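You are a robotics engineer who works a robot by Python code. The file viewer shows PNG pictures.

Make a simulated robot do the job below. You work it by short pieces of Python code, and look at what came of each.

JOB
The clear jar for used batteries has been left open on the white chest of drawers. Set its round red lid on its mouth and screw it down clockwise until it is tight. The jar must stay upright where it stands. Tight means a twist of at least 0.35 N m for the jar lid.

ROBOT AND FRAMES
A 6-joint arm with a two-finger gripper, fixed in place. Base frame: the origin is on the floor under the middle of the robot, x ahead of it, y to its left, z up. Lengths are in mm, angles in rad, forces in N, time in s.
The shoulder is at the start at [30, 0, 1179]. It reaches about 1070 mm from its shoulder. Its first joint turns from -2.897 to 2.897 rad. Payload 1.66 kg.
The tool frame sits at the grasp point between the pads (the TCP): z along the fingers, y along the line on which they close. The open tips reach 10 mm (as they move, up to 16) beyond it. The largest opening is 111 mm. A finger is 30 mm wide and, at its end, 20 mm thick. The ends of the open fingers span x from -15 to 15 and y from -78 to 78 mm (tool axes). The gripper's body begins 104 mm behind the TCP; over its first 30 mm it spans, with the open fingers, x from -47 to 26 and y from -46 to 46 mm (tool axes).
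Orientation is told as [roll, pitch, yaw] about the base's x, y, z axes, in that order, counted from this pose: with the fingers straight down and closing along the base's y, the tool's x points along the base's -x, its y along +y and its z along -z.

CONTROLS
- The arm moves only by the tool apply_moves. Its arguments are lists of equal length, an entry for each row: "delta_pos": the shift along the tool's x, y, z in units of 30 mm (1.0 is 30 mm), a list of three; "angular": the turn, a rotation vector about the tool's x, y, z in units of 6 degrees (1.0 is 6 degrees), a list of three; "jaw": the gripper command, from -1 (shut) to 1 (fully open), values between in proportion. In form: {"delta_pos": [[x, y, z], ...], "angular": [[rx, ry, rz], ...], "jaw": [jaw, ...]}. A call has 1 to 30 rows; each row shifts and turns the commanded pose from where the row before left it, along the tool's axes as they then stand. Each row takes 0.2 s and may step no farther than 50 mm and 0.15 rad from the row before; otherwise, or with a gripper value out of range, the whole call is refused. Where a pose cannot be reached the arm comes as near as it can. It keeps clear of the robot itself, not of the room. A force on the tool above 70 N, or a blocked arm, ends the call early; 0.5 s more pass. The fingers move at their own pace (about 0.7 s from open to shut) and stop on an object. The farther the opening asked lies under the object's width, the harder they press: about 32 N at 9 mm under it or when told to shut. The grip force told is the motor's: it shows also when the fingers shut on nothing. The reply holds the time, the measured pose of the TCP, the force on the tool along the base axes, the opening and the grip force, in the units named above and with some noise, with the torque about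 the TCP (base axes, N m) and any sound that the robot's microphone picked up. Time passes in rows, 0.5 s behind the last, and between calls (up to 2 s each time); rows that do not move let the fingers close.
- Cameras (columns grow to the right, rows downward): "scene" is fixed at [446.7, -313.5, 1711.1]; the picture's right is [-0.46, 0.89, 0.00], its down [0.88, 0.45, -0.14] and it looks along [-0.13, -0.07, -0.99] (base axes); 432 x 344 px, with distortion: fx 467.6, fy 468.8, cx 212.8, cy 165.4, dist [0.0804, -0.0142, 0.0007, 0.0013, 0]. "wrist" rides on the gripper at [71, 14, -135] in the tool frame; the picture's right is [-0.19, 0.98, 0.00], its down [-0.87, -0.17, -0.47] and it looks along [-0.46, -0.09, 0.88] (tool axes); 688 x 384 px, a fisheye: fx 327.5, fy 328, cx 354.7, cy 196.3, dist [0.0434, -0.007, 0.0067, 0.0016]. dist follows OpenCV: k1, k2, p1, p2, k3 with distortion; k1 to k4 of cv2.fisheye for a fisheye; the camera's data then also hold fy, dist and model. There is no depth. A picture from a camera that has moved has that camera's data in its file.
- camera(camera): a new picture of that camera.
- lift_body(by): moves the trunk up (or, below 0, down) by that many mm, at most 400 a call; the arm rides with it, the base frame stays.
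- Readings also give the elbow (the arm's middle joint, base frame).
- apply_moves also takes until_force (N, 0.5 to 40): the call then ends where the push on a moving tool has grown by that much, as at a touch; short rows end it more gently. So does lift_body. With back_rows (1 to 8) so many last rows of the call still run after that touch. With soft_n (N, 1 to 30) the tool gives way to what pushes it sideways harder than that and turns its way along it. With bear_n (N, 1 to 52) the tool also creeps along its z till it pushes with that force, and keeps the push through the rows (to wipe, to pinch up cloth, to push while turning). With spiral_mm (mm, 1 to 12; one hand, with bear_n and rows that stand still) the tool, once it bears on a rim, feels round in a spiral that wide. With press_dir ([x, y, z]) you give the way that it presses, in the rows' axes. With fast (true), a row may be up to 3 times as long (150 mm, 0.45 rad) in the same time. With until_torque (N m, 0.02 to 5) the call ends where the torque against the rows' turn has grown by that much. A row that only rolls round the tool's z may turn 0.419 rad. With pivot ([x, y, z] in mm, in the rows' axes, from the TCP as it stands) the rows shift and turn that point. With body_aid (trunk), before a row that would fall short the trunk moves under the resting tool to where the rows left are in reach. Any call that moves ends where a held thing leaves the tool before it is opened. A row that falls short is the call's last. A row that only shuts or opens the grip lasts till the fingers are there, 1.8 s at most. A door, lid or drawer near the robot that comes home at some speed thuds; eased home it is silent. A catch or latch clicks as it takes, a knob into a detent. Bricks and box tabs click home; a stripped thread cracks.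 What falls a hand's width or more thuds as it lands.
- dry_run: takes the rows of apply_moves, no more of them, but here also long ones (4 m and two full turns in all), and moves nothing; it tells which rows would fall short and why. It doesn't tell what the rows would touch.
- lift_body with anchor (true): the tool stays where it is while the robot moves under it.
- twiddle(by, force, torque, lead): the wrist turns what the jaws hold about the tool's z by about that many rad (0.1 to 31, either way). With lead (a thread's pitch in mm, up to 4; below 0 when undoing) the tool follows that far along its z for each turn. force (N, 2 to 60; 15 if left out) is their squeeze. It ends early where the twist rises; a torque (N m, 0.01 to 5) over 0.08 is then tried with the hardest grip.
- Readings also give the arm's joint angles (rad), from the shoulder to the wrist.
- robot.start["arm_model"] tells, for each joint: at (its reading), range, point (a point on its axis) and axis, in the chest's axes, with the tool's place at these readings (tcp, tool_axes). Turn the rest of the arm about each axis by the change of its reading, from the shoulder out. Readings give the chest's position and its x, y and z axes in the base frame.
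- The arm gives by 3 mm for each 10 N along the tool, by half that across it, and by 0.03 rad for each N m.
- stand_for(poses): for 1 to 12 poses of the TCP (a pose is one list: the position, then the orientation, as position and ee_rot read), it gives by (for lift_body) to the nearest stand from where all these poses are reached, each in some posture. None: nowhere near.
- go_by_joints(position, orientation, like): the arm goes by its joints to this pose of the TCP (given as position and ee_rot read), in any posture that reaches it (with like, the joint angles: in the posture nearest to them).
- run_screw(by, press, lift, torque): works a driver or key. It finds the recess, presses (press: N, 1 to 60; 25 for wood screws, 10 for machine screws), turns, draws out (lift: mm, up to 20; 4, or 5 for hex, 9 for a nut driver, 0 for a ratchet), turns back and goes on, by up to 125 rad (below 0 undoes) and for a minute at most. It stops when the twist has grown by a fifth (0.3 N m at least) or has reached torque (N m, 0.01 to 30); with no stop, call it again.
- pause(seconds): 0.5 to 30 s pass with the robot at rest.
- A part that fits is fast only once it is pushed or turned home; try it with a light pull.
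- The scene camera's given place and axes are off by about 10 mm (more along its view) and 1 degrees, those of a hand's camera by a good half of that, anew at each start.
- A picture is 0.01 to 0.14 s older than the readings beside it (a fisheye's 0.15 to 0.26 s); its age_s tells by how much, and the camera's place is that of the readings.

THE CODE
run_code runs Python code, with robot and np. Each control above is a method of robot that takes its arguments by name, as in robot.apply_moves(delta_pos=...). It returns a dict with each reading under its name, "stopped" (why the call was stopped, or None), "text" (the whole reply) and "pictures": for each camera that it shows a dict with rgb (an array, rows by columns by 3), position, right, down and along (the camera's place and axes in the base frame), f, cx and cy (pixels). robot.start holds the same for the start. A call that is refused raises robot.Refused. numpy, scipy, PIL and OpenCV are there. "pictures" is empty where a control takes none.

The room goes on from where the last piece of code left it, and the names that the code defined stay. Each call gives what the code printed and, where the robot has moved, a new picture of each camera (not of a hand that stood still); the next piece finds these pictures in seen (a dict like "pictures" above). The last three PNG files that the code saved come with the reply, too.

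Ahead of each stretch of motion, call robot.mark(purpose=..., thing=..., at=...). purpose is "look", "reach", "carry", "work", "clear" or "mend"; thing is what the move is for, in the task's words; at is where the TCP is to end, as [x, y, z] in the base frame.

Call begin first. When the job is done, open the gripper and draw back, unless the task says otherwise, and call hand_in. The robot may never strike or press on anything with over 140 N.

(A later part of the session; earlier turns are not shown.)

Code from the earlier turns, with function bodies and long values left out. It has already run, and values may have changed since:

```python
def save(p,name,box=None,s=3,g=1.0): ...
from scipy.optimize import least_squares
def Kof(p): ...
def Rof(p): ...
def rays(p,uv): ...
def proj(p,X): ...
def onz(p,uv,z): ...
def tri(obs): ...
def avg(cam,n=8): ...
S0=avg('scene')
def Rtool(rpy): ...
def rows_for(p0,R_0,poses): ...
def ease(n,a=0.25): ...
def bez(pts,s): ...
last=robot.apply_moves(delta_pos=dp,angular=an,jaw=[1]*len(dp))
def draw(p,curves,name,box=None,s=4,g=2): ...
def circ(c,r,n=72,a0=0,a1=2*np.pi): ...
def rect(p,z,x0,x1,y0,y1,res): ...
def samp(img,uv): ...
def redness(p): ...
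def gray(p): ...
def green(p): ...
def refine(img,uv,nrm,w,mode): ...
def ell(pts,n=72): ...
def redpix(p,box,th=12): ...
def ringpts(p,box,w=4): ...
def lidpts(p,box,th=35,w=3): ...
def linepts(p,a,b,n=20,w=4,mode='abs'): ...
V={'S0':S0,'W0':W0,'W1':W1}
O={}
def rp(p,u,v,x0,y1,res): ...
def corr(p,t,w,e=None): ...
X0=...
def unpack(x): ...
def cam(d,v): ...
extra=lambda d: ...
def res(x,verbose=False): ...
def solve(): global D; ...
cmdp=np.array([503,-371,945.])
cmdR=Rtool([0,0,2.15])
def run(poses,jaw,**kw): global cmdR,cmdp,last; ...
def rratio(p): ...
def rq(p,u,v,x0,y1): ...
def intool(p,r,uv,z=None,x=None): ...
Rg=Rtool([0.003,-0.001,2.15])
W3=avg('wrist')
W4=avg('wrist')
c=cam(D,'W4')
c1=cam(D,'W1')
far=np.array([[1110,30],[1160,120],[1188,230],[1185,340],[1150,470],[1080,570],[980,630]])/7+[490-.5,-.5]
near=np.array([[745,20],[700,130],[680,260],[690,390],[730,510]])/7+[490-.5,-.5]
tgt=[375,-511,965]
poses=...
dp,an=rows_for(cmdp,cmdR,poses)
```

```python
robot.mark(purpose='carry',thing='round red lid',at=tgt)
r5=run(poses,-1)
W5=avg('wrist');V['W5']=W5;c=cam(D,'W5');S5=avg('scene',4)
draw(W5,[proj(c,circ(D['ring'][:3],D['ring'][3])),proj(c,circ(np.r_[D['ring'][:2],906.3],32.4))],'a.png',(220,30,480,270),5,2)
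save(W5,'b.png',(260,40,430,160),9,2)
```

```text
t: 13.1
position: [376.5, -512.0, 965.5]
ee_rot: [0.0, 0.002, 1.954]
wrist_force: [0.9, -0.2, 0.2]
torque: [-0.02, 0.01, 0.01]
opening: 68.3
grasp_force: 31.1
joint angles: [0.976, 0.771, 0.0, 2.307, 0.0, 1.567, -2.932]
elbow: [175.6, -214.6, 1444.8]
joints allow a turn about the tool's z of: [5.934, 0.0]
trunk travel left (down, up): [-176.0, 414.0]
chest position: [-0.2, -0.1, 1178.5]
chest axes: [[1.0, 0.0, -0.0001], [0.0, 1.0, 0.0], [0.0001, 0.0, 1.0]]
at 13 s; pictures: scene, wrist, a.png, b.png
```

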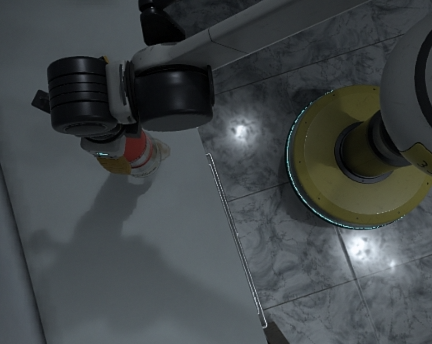

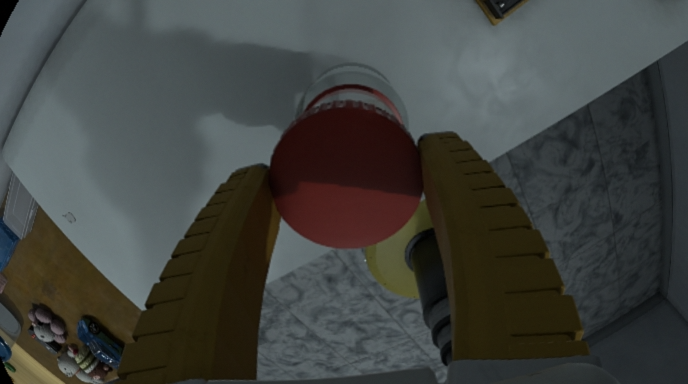

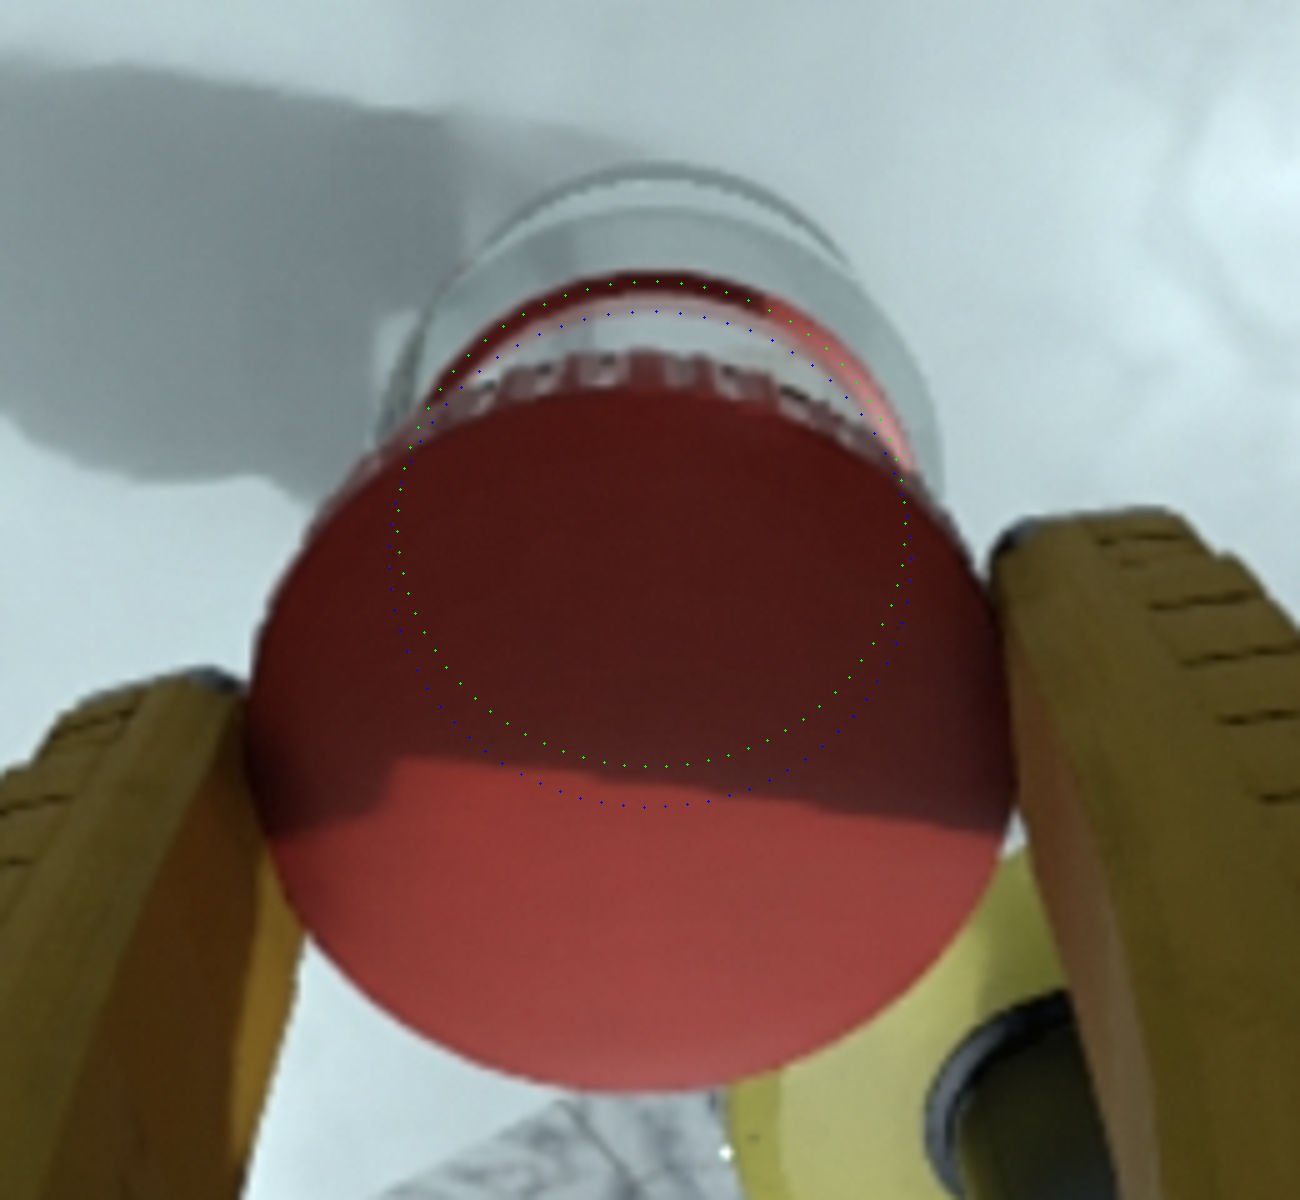

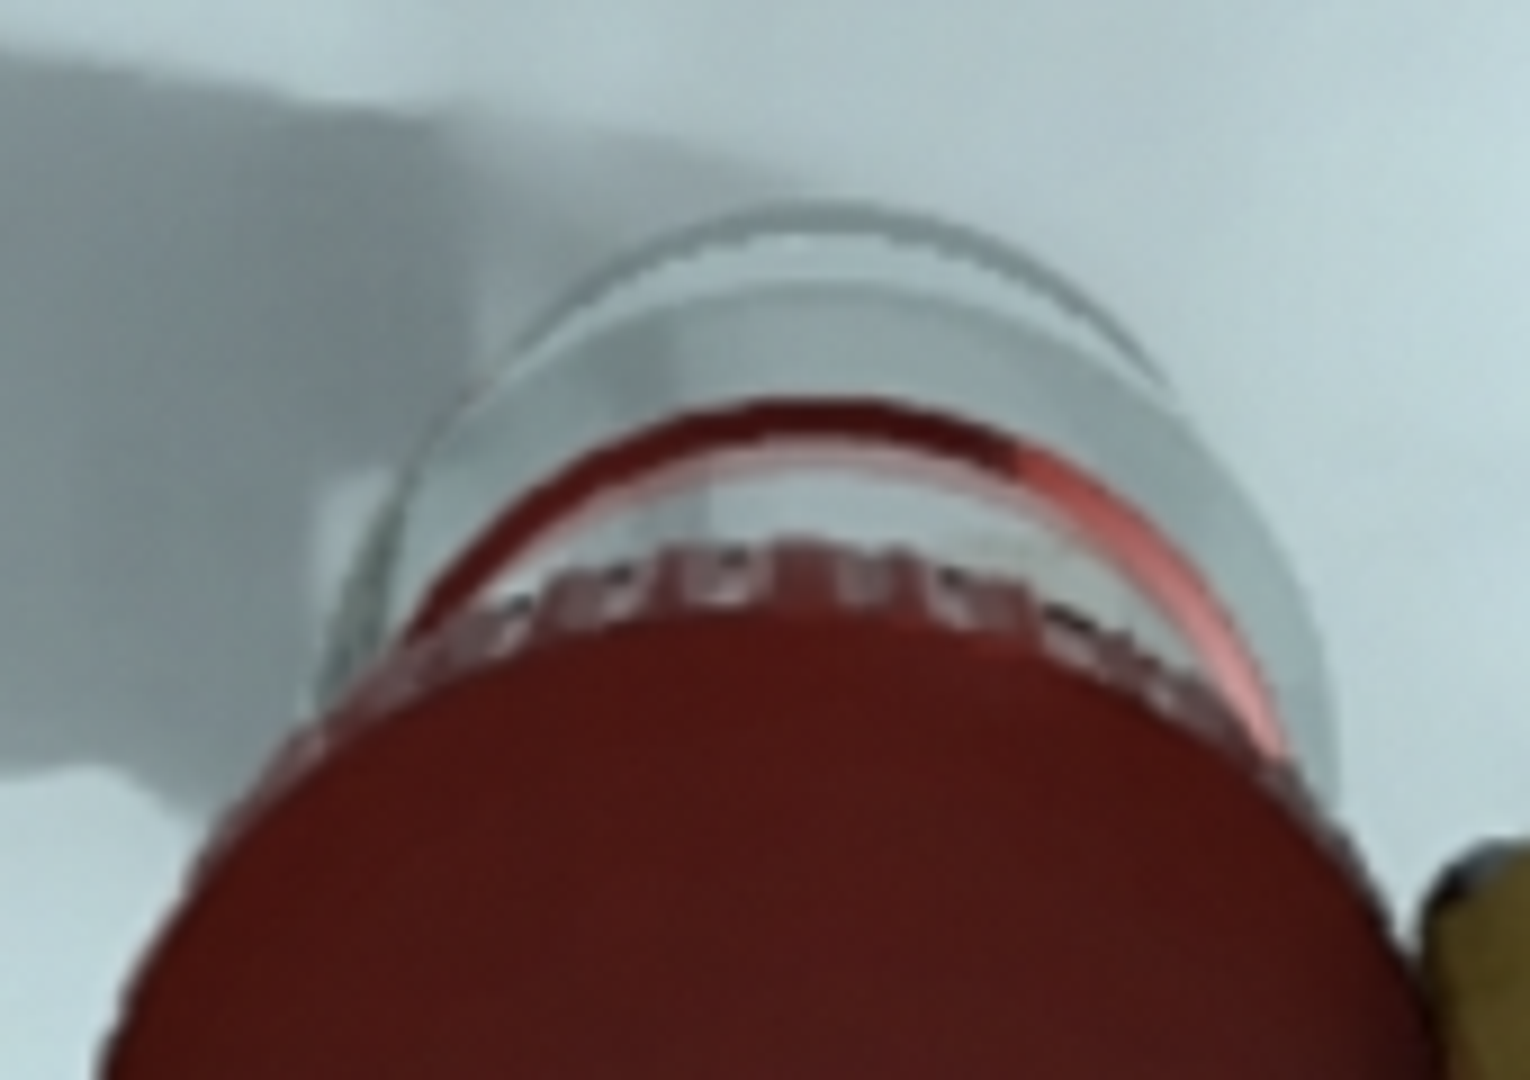

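```python
import inspect
uv,n=ell(proj(c,circ(D['ring'][:3],D['ring'][3])),120)
m=(uv[:,1]<118)&(uv[:,0]>309)&(uv[:,0]<397)
qo,_=refine(rratio(W5),uv[m]+2*n[m],n[m],3,'fall')
qr,_=refine(redness(W5),uv[m],n[m],4.5,'ridge')
O['W5','ring']=qr[(qr[:,0]>314)&(qr[:,0]<394)]
O['W5','front']=np.r_[linepts(W5,(270,283),(325,253),8),linepts(W5,(497,159),(680,46))]
O['W5','side']=linepts(W5,(12,172),(135,305))
O['W5','pt_scuff']=np.array([[69.3,217.3]])
_res=res
def res(x,verbose=False):
    r=_res(x,verbose); nE=sum(k[:2]=='eW' for k in X0)
    r[12:12+6*nE]*=np.tile([.3/.9]*3+[1/1.5]*3,nE); return r
Vall=dict(V); V={k:Vall[k] for k in ('S0','W0','W1','W2','W5')}
solve()
c=cam(D,'W5')
uv,n=ell(np.array([[630,388],[250,720],[1015,720],[630,1092],[370,1008],[900,1000],[860,450],[380,465]])/5+[219.5,29.5])
ql,_=refine(rratio(W5),uv,n,4,'fall')
ql=ql[~((ql[:,1]>135)&(ql[:,1]<222))]
def fitc(p,uv,x0,free):
    x0=np.array(x0,float)
    def f(y):
        x=x0.copy();x[free]=y; nn=np.array([x[4],x[5],1.]); d=rays(p,uv); t=((x[:3]-p['position'])@nn)/(d@nn)
        return np.linalg.norm(p['position']+d*t[:,None]-x[:3],axis=1)-x[3]
    s=least_squares(f,x0[free],loss='soft_l1',f_scale=.15); x0[free]=s.x; return x0,np.std(s.fun)
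print('lid',fitc(c,ql,[375,-511,966,D['lid'][3],0,0],[0,1,2]),fitc(c,ql,[375,-511,966,D['lid'][3],0,0],[0,1,2,4,5]))
print('ring outer',fitc(c,qo,[375,-511,D['ring'][2],35,0,0],[0,1,3]))
draw(W5,[qo,O['W5','ring'],ql],'a.png',(220,30,480,270),5,2)
```

```text
S0 ring 72 mean -0.00 rms 0.08
W0 ring 72 mean 0.06 rms 0.09
W1 ring 53 mean -0.06 rms 0.16
S0 lid 72 mean 0.06 rms 0.10
W1 lid 72 mean 0.03 rms 0.11
W0 lid 8 mean -0.09 rms 0.38
W1 front 40 mean 0.07 rms 0.19
W0 front 40 mean 0.55 rms 0.57
W1 side 20 mean -0.03 rms 0.18
W0 side 20 mean 0.17 rms 0.22
W0 pt_scuff 2 mean 0.07 rms 0.34
W1 pt_scuff 2 mean -0.33 rms 0.33
S0 pt_stain 2 mean -0.03 rms 0.03
W0 pt_stain 2 mean -0.09 rms 0.45
W1 pt_stain 2 mean -0.00 rms 0.13
W2 lid 72 mean -0.01 rms 0.61
W2 front 40 mean -0.17 rms 0.28
W2 side 20 mean -0.02 rms 0.12
W1 pt_s2 2 mean -0.10 rms 0.12
W2 pt_s2 2 mean 0.08 rms 0.11
W1 pt_s3 2 mean -0.15 rms 0.17
W2 pt_s3 2 mean 0.12 rms 0.13
W1 pt_st2 2 mean 0.04 rms 0.05
W2 pt_st2 2 mean -0.03 rms 0.04
W2 pt_stain 2 mean -0.16 rms 0.23
W5 ring 36 mean 0.02 rms 0.13
W5 front 28 mean -0.26 rms 0.45
W5 side 20 mean -0.10 rms 0.18
W5 pt_scuff 2 mean 0.31 rms 0.41
wt [4.208 6.587 5.012] +- [1.461 2.296 3.428]
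ww [ 3.568  6.569 -3.864] +- [1.812 2.451 4.112]
st [  1.891  -1.561 -14.269] +- [5.394 5.206 4.989]
sw [4.211 1.149 5.308] +- [5.667 6.12  5.103]
lid [ 508.394 -368.22   806.624   35.47 ] +- [1.058 1.044 4.14  0.181]
ring [ 373.968 -511.42   890.904   33.698] +- [1.655 1.657 4.023 0.165]
tz [792.556] +- [4.149]
edge [   0.787 -500.014  353.041] +- [0.005 1.254 2.723]
pt_scuff [ 743.495 -303.299] +- [1.487 1.375]
pt_stain [ 342.579 -463.043] +- [1.597 1.602]
eW0 [ 0.274 -0.034 -0.274  0.291  0.662  0.421] +- [0.89  0.89  0.745 1.359 1.383 1.306]
eW1 [-1.14   0.164  0.819  0.251 -0.779 -3.983] +- [0.617 0.62  0.55  1.305 1.141 0.994]
pt_s2 [ 732.476 -302.79 ] +- [1.449 1.342]
pt_s3 [ 754.231 -302.651] +- [1.546 1.42 ]
pt_st2 [ 339.619 -473.238] +- [1.654 1.643]
eW2 [ 0.718 -0.007 -0.52   0.014 -0.141  1.812] +- [0.622 0.642 0.686 1.262 1.105 1.072]
eW5 [ 0.168 -0.14  -0.086  0.476  1.07   1.973] +- [0.749 0.75  0.674 1.316 1.17  1.156]
cost 46.10985232897263
lid (array([ 375.654, -511.98 ,  964.916,   35.47 ,    0.   ,    0.   ]), np.float64(0.13794938617709454)) (array([ 375.567, -511.767,  964.151,   35.47 ,   -0.003,   -0.016]), np.float64(0.11527102504349838))
ring outer (array([ 373.573, -511.173,  890.904,   35.324,    0.   ,    0.   ]), np.float64(0.11873937591184233))
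at 13 s; pictures: a.png
```

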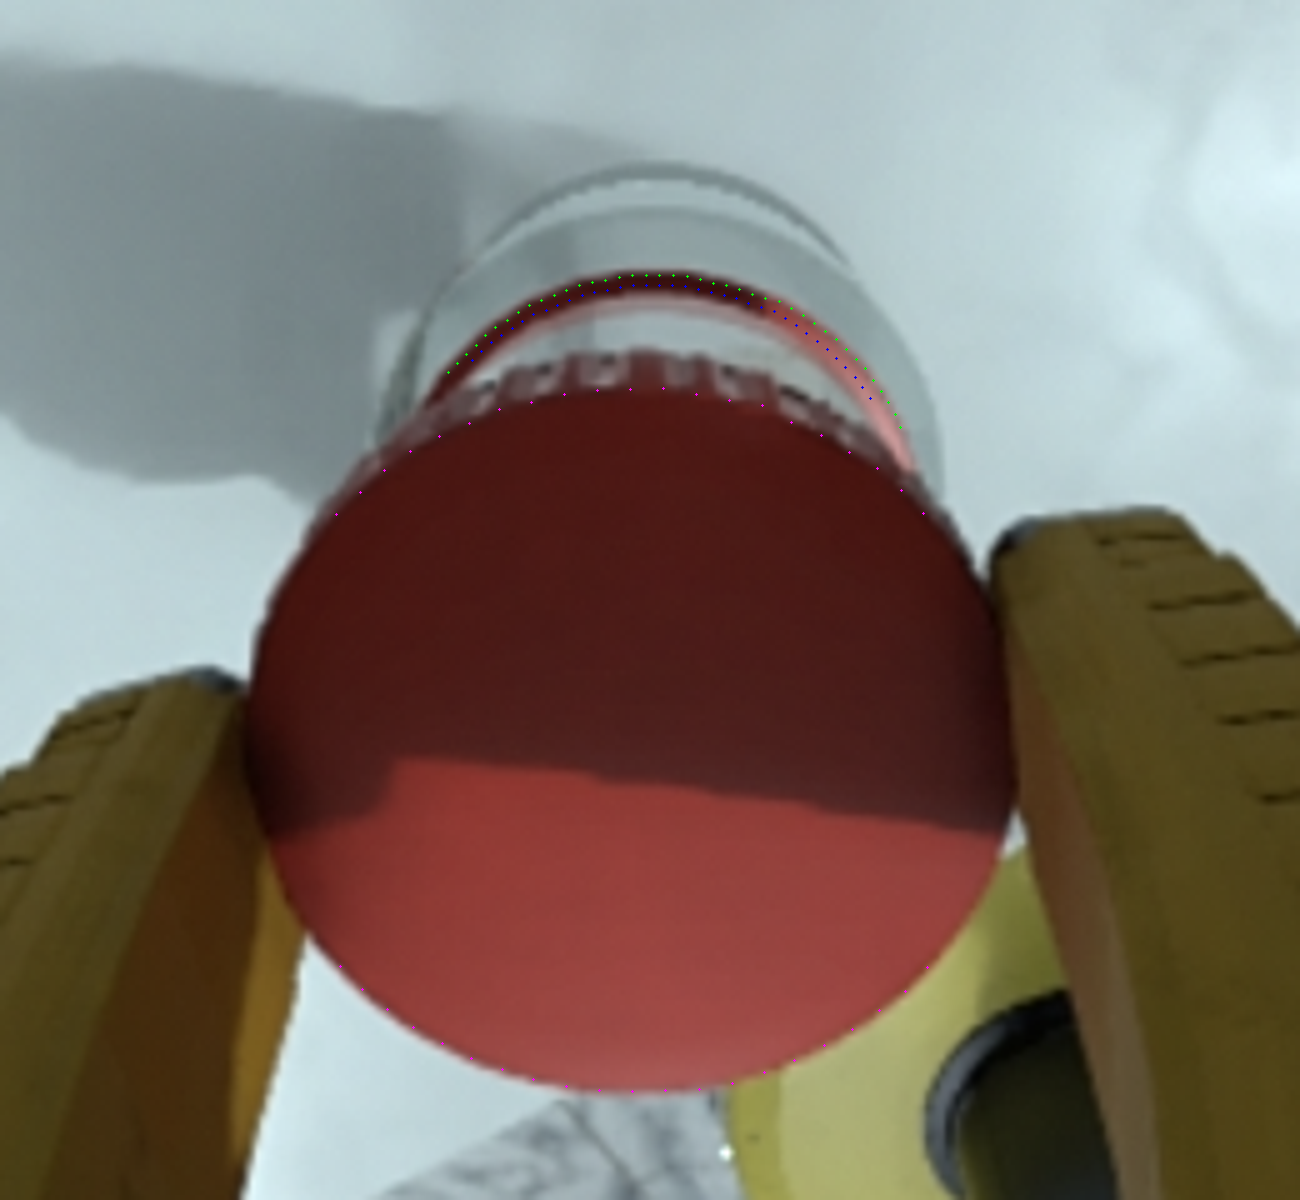

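```python
tgt=cmdp+[-1.8,.6,0];tgt[2]=927
robot.mark(purpose='carry',thing='round red lid',at=[373.5,-511,912])
r6=run([(bez([cmdp,[tgt[0],tgt[1],946],tgt],s),cmdR) for s in ease(4,.4)],-1)
W6=avg('wrist');V['W6']=W6;c=cam(D,'W6');S6=avg('scene',4);del V['W6']
print('lid',fitc(c,ql,[375,-511,926,D['lid'][3],0,0],[0,1,2]))
draw(W6,[proj(c,circ(D['ring'][:3],35.2))],'a.png',(260,40,430,160),9,2)
```

```text
t: 14.4
position: [372.8, -511.0, 925.6]
ee_rot: [0.0, 0.002, 1.954]
wrist_force: [-0.4, -0.9, -0.1]
torque: [0.03, 0.01, -0.01]
opening: 68.3
grasp_force: 31.8
joint angles: [0.979, 0.841, 0.0, 2.391, 0.0, 1.567, -2.934]
elbow: [186.8, -231.1, 1427.0]
joints allow a turn about the tool's z of: [5.934, 0.0]
trunk travel left (down, up): [-176.0, 414.0]
chest position: [-0.3, -0.1, 1178.6]
chest axes: [[1.0, 0.0, 0.0], [0.0, 1.0, 0.0], [0.0, 0.0, 1.0]]
lid (array([ 372.083, -509.797,  926.338,   35.47 ,    0.   ,    0.   ]), np.float64(0.13687970362094315))
at 14 s; pictures: scene, wrist, a.png
```

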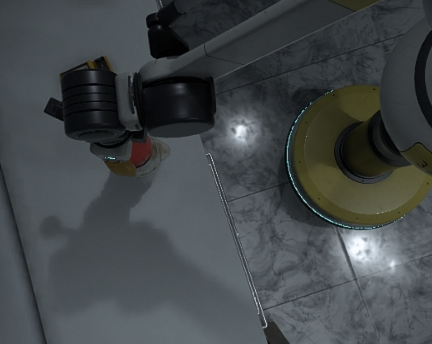

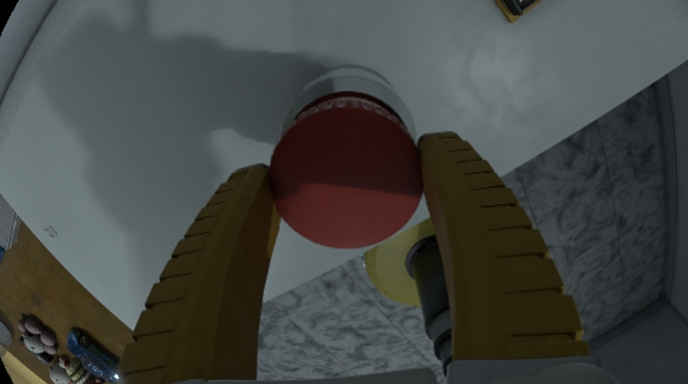

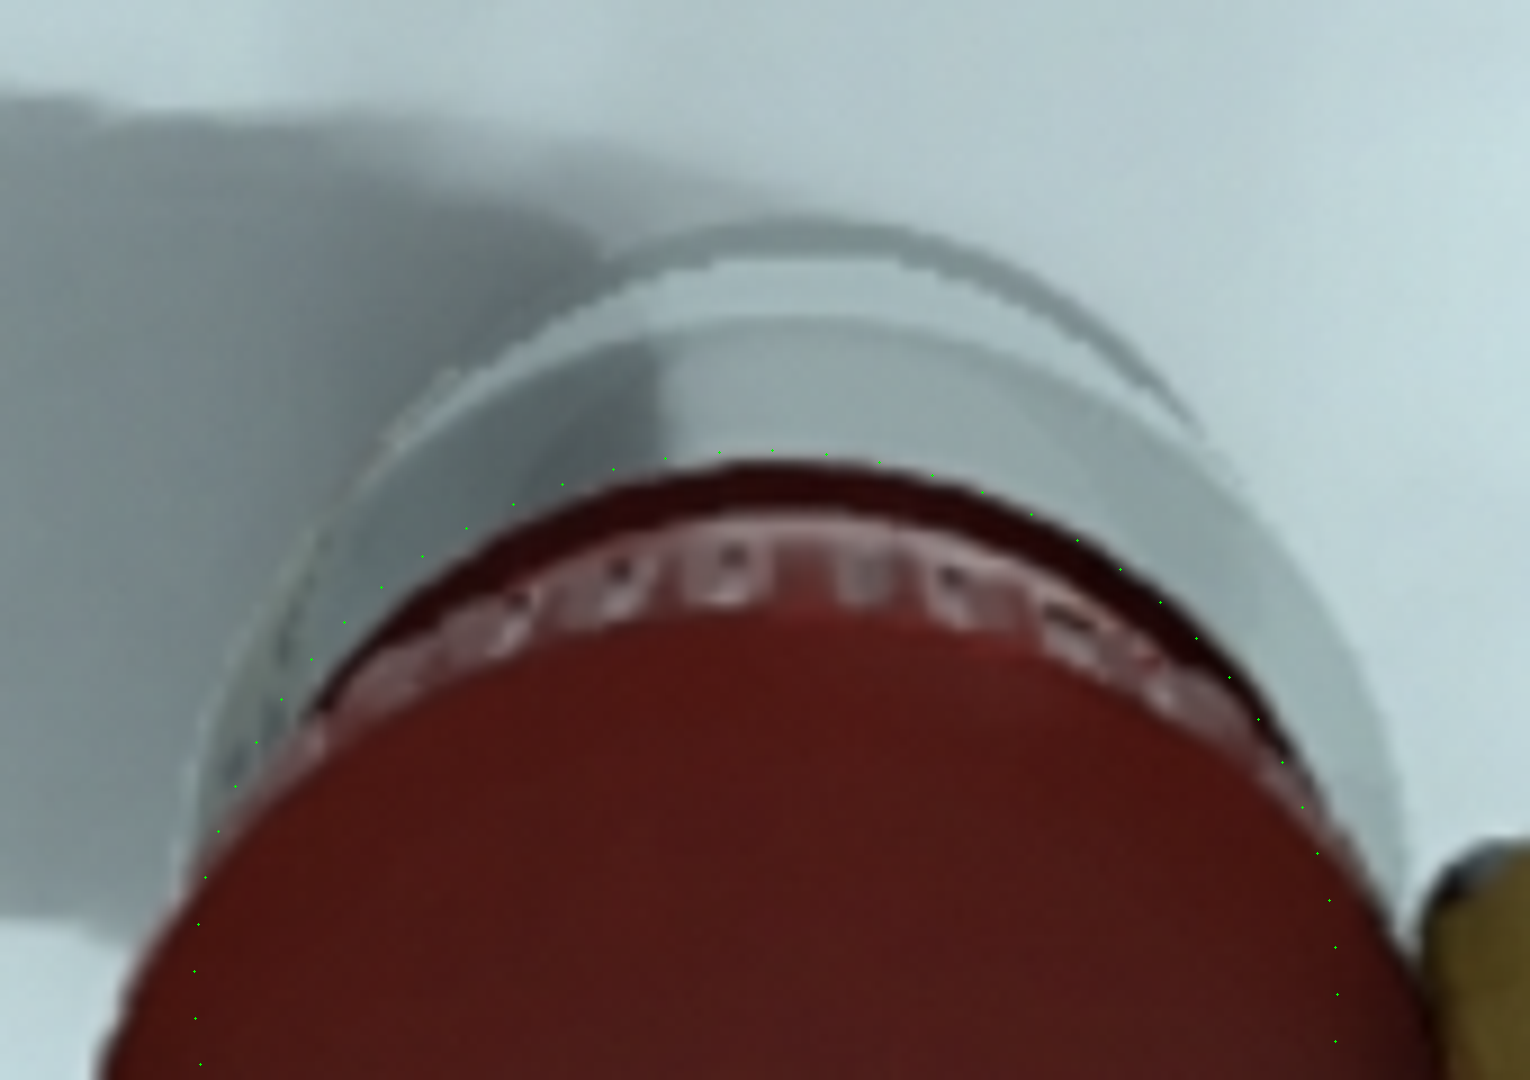

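```python
uv,n=ell(proj(c,circ(D['ring'][:3],35.2))+[2,.7],120)
m=(uv[:,1]<125)&(uv[:,0]>299)&(uv[:,0]<402)
qo,_=refine(green(W6),uv[m],n[m],3,'rise')
print(fitc(c,qo,[375,-511,890.5,35.3,0,0],[0,1]),fitc(c,qo,[375,-511,890.5,35.3,0,0],[0,1,3]))
c5=cam(D,'W5');uv,n=ell(proj(c5,circ(D['ring'][:3],35.2)),120)
m=(uv[:,1]<118)&(uv[:,0]>309)&(uv[:,0]<397)
q5,_=refine(green(W5),uv[m],n[m],3,'rise')
print(fitc(c5,q5,[375,-511,890.5,35.3,0,0],[0,1]),fitc(c5,q5,[375,-511,890.5,35.3,0,0],[0,1,3]))
```

```text
(array([ 372.202, -510.927,  890.5  ,   35.3  ,    0.   ,    0.   ]), np.float64(0.10621362829396501)) (array([ 372.224, -511.175,  890.5  ,   35.082,    0.   ,    0.   ]), np.float64(0.102805588612698))
(array([ 373.838, -511.666,  890.5  ,   35.3  ,    0.   ,    0.   ]), np.float64(0.13187996194833904)) (array([ 373.775, -511.209,  890.5  ,   35.698,    0.   ,    0.   ]), np.float64(0.121389825782944))
at 14 s; pictures: none, as the robot has not moved
```

```python
x,y=cmdp[0]+.1,cmdp[1]-.8
r7=run([([x,y,z],cmdR) for z in [925,923]+list(np.arange(921.7,907,-1.3))],-1,until_force=4)
W7=avg('wrist');V['W7']=W7;c=cam(D,'W7');del V['W7']
draw(W7,[ql],'a.png',(220,30,480,270),5,2)
```

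```text
t: 17.7
position: [373.4, -510.8, 911.1]
ee_rot: [0.0, 0.002, 1.954]
wrist_force: [-0.6, 0.1, 0.4]
torque: [-0.01, 0.02, 0.01]
opening: 68.3
grasp_force: 31.9
joint angles: [0.979, 0.871, 0.0, 2.419, 0.0, 1.567, -2.934]
elbow: [190.9, -236.0, 1418.9]
joints allow a turn about the tool's z of: [5.934, 0.0]
trunk travel left (down, up): [-176.0, 414.0]
chest position: [-0.3, -0.1, 1178.5]
chest axes: [[1.0, 0.0, 0.0], [0.0, 1.0, 0.0], [0.0, 0.0, 1.0]]
stopped in row 14: the force on the tool changed by as much as was asked; the commanded pose now lies on the row's line, as far along as the tool got
at 18 s; pictures: scene, wrist, a.png
```

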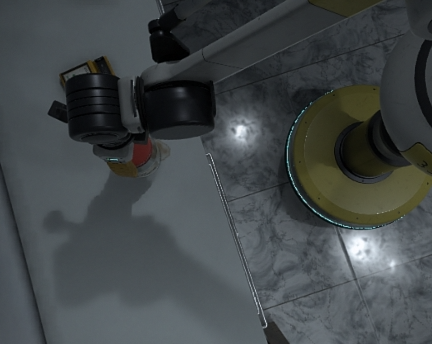

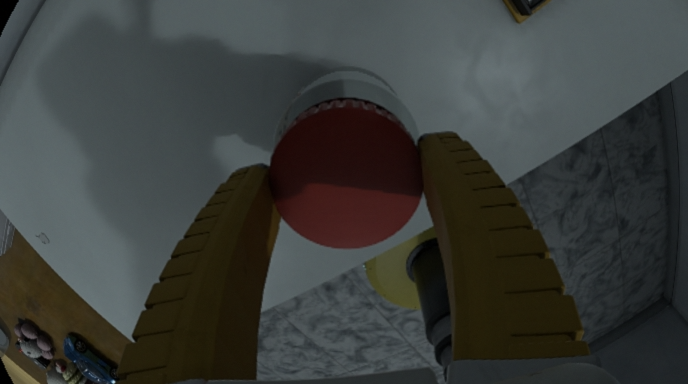

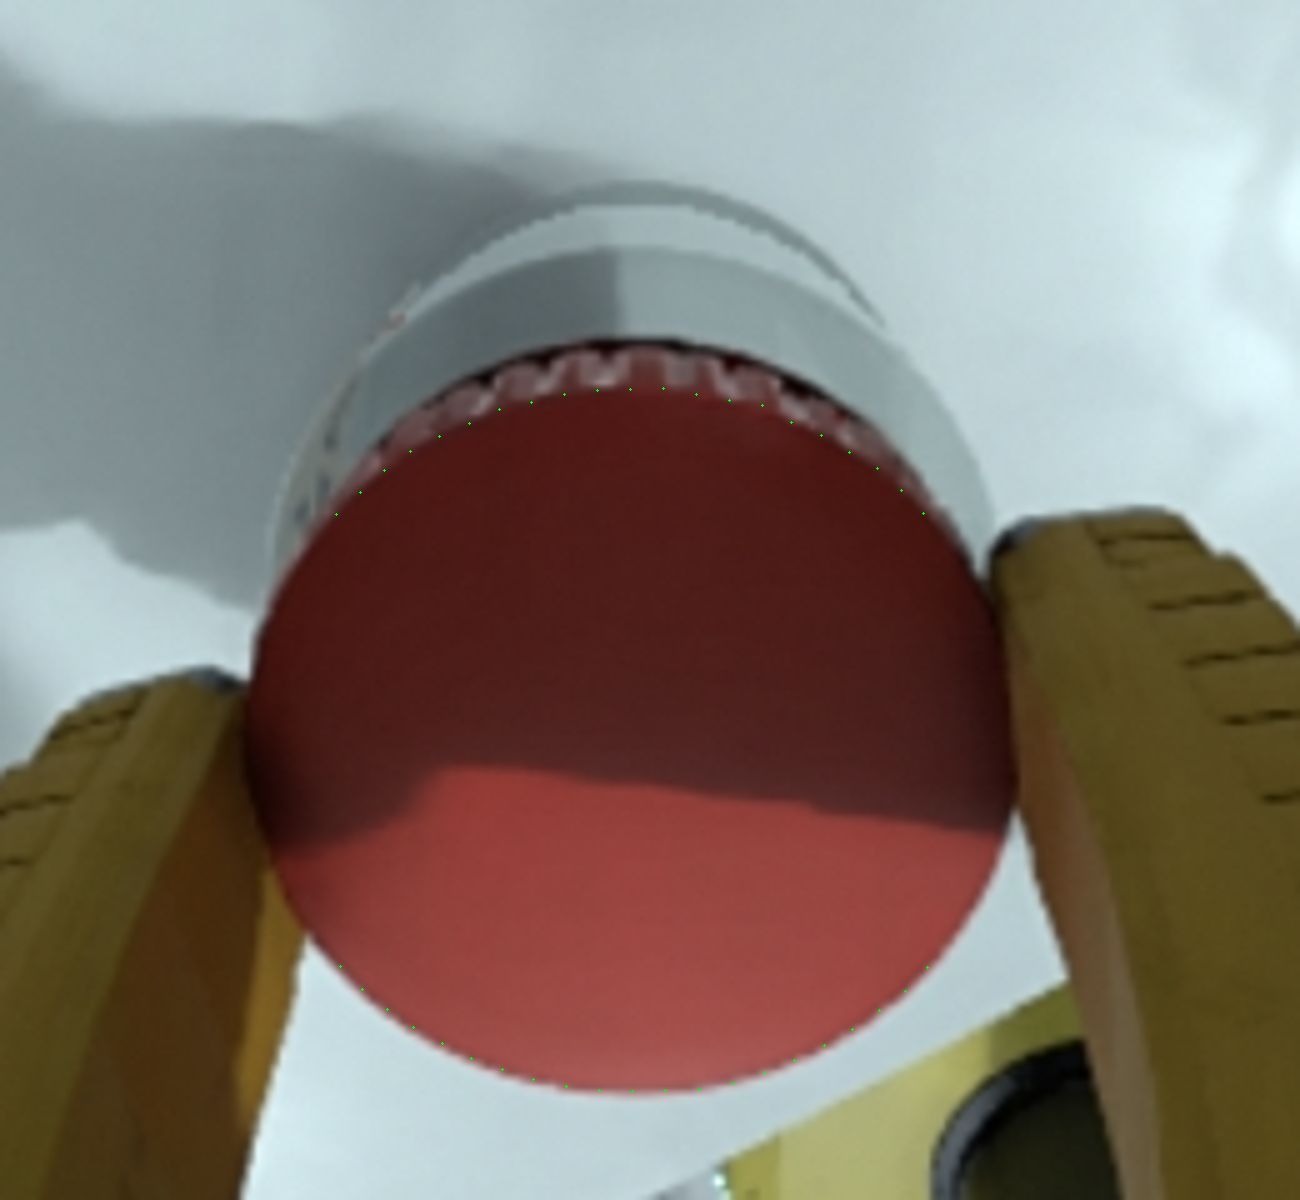

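```python
S7=avg('scene')
robot.mark(purpose='work',thing='round red lid',at=[373.4,-511,908])
def turn(steps,**kw):
    global last
    n=len(steps)
    last=robot.apply_moves(delta_pos=[[0,0,0]]*n,angular=[[0,0,float(s/np.radians(6))] for s in steps],jaw=[-1]*n,**kw)
    print(last['text']); return last
r8=turn([0,0,.06,.12]+[.2]*13+[.16,.13]+[.11]*11,bear_n=15,until_torque=.12)
W8=avg('wrist');S8=avg('scene')
save(np.hstack([s['rgb'][120:200,100:180] for s in (S0,S7,S8)]),'a.png',None,7,2.2)
draw(W8,[ql],'b.png',(220,30,480,270),4,2)
```

```text
t: 24.6
position: [373.1, -511.3, 907.1]
ee_rot: [0.003, 0.0, -2.325]
wrist_force: [-1.1, -0.8, 13.7]
torque: [-0.16, 0.02, 0.06]
opening: 69.7
grasp_force: 31.4
joint angles: [0.979, 0.881, 0.0, 2.426, 0.0, 1.567, 1.346]
elbow: [190.4, -242.5, 1418.6]
joints allow a turn about the tool's z of: [1.571, -4.363]
trunk travel left (down, up): [-176.0, 414.0]
chest position: [-0.7, 2.5, 1179.4]
chest axes: [[1.0, 0.0, 0.0006], [0.0, 1.0, -0.0007], [-0.0006, 0.0007, 1.0]]
at 25 s; pictures: scene, wrist, a.png, b.png
```

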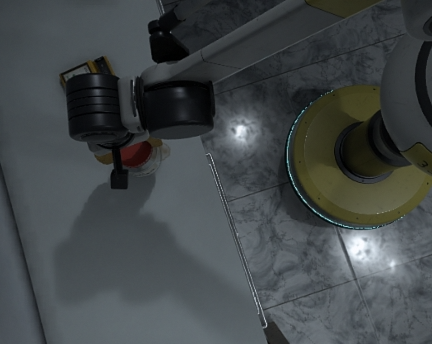

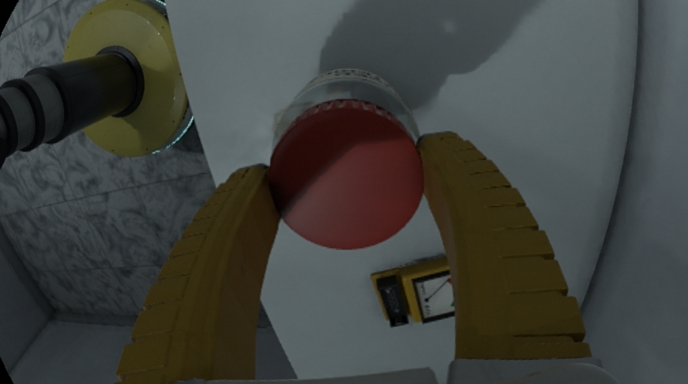

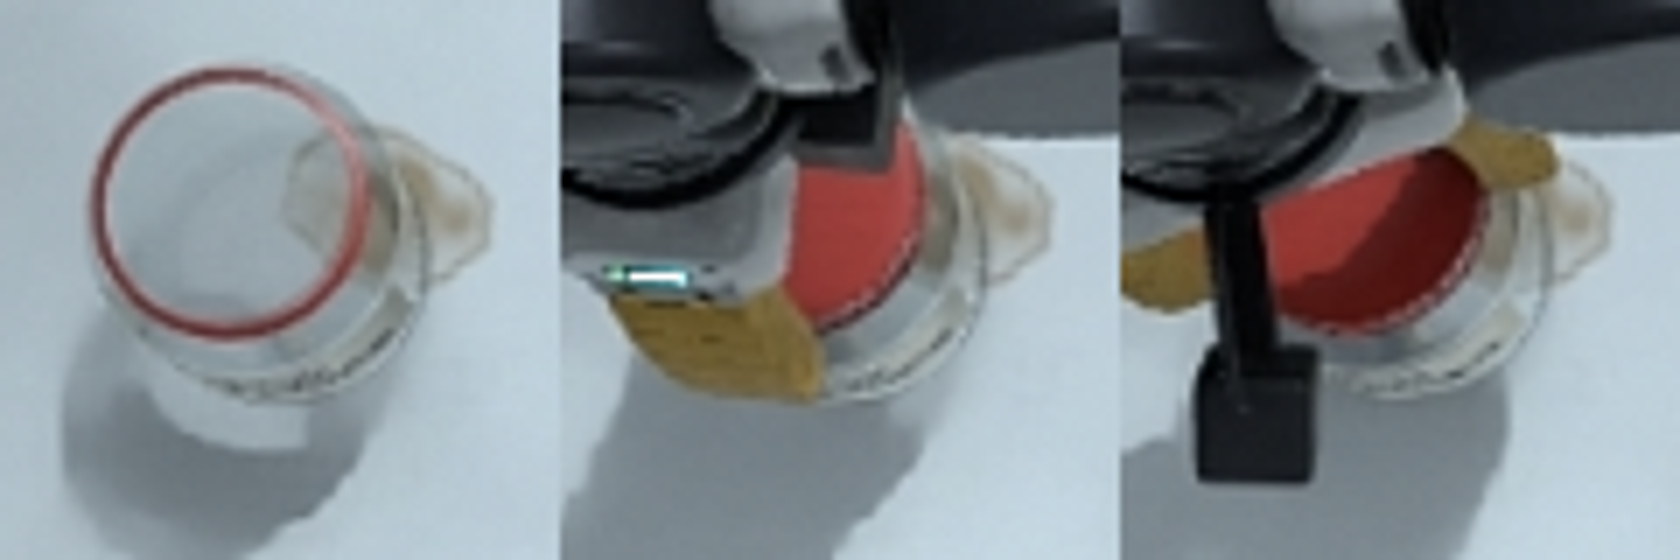

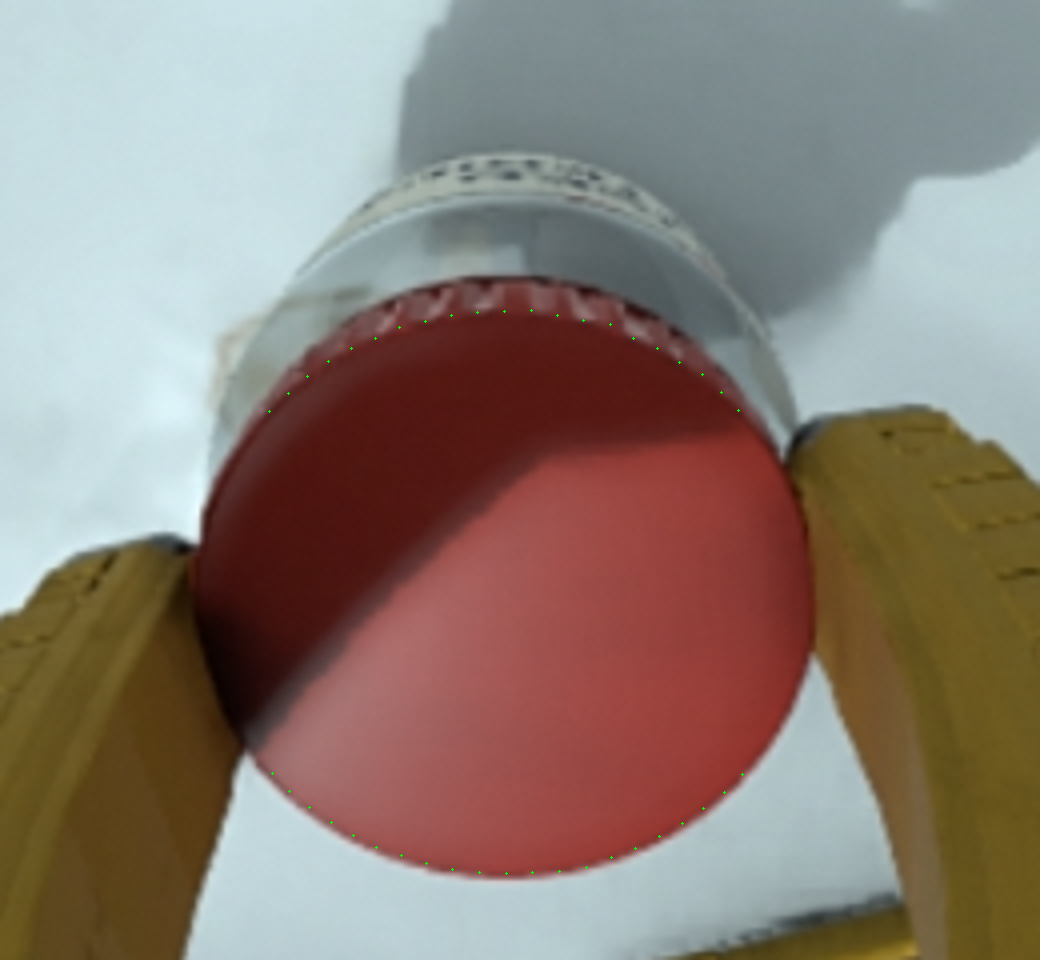

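```python
r9=turn([.04]+[.075]*20,bear_n=26,until_torque=.15)
W9=avg('wrist');S9=avg('scene')
save(np.hstack([s['rgb'][120:200,100:180] for s in (S0,S8,S9)]),'a.png',None,7,2.2)
draw(W9,[ql],'b.png',(220,30,480,270),4,2)
```

```text
t: 26.1
position: [373.4, -511.4, 906.4]
ee_rot: [0.008, 0.001, -2.527]
wrist_force: [0.0, 0.6, 5.8]
torque: [-0.03, 0.01, 0.03]
opening: 69.2
grasp_force: 31.5
joint angles: [0.981, 0.88, 0.0, 2.424, 0.002, 1.566, 1.546]
elbow: [191.2, -241.1, 1417.6]
joints allow a turn about the tool's z of: [1.396, -4.538]
trunk travel left (down, up): [-176.0, 414.0]
chest position: [-0.4, 2.3, 1179.2]
chest axes: [[1.0, 0.0, 0.0004], [0.0, 1.0, -0.0005], [-0.0004, 0.0005, 1.0]]
stopped in row 5: the torque grew by the amount asked; the commanded pose is now the measured one
at 26 s; pictures: scene, wrist, a.png, b.png
```

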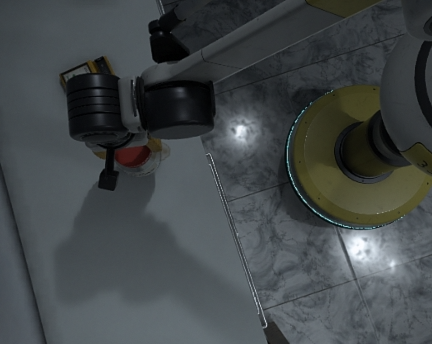

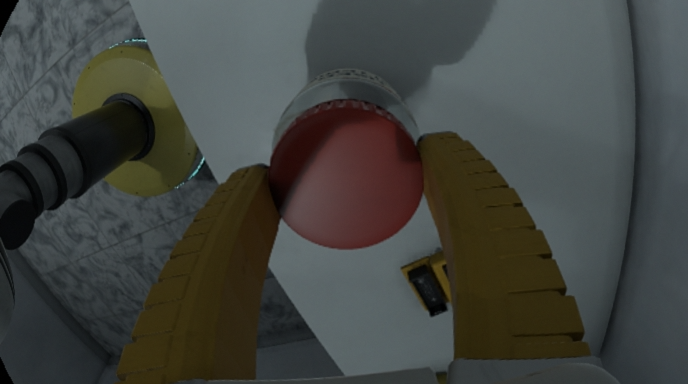

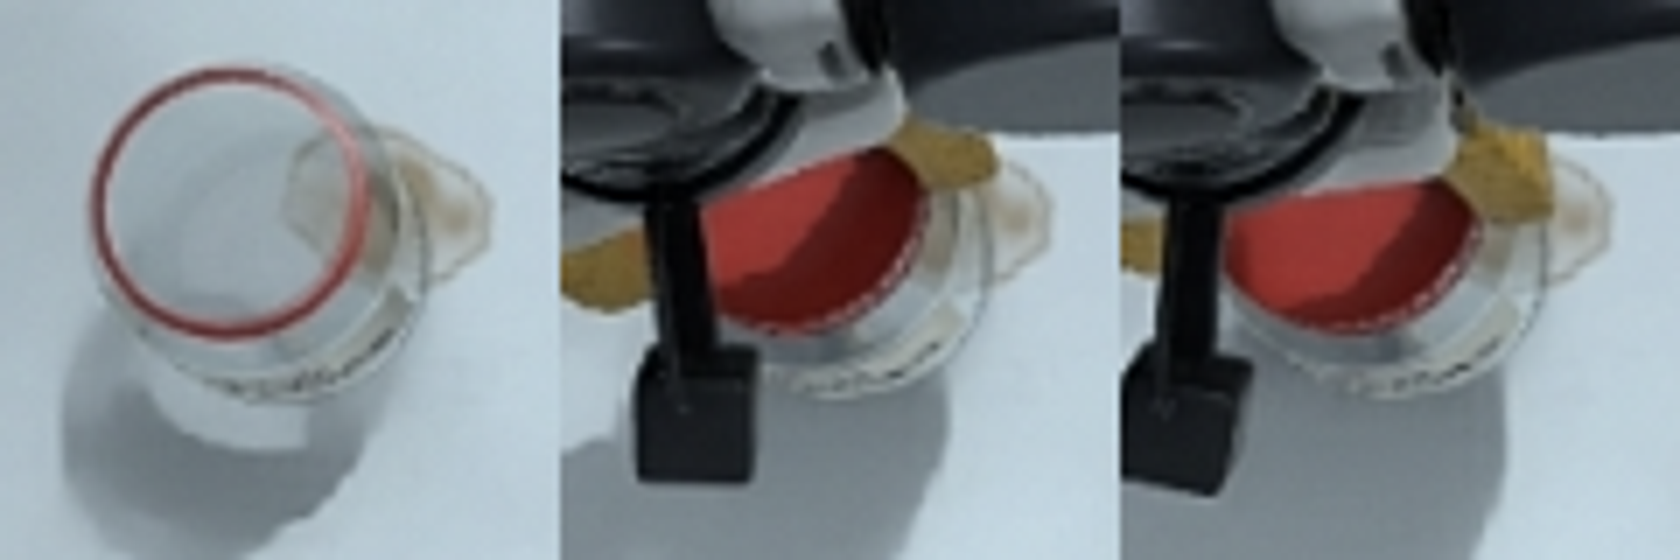

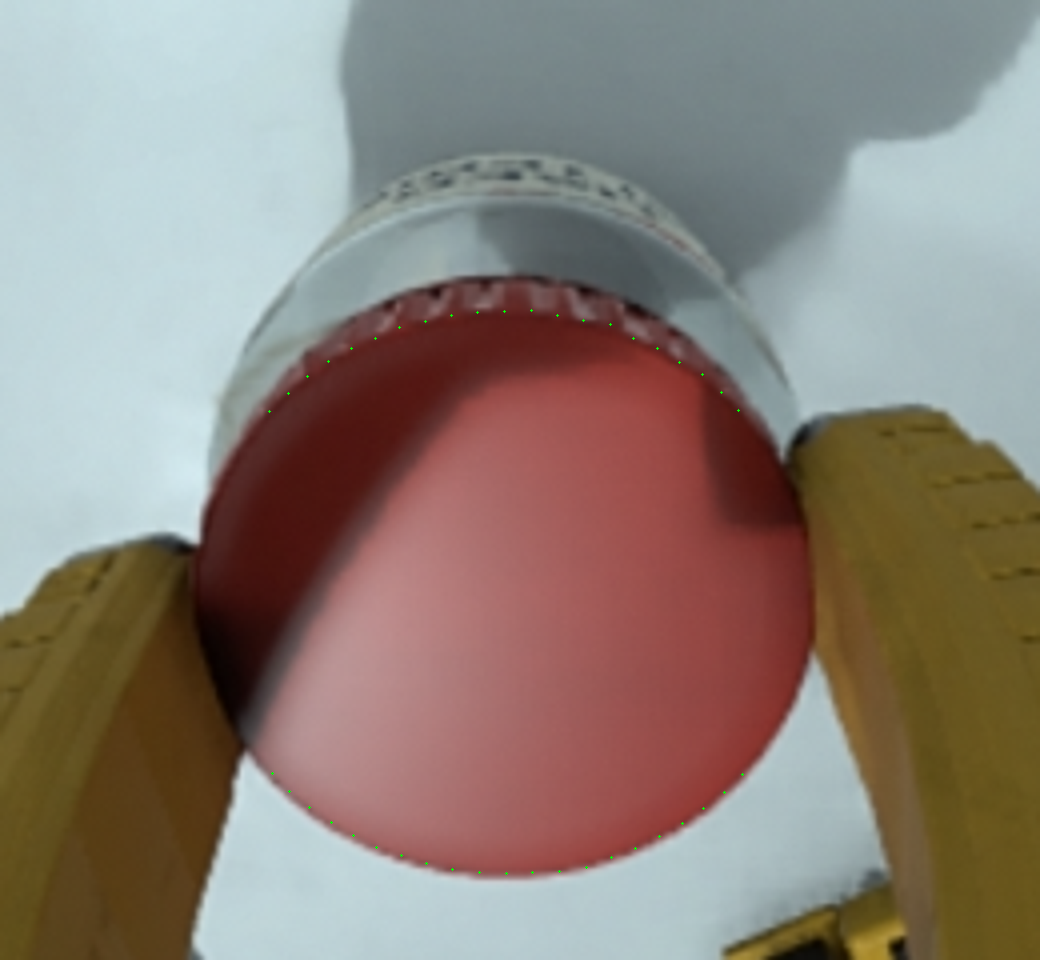

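```python
r10=turn([0]*5+[.028]*10,bear_n=36,until_torque=.47)
W10=avg('wrist');S10=avg('scene')
save(np.hstack([s['rgb'][120:200,100:180] for s in (S0,S9,S10)]),'a.png',None,7,2.2)
draw(W10,[ql],'b.png',(220,30,480,270),4,2)
```

```text
t: 31.4
position: [372.0, -510.1, 890.8]
ee_rot: [0.001, 0.003, -2.787]
wrist_force: [-0.7, 0.5, 34.9]
torque: [0.17, 0.04, 0.39]
opening: 75.8
grasp_force: 27.1
joint angles: [0.983, 0.916, 0.0, 2.454, 0.003, 1.569, 1.805]
elbow: [196.0, -246.0, 1407.5]
joints allow a turn about the tool's z of: [1.047, -4.712]
trunk travel left (down, up): [-176.0, 414.0]
chest position: [-0.4, 3.0, 1178.1]
chest axes: [[1.0, 0.0, 0.0013], [0.0, 1.0, -0.0019], [-0.0013, 0.0019, 1.0]]
at 31 s; pictures: scene, wrist, a.png, b.png
```

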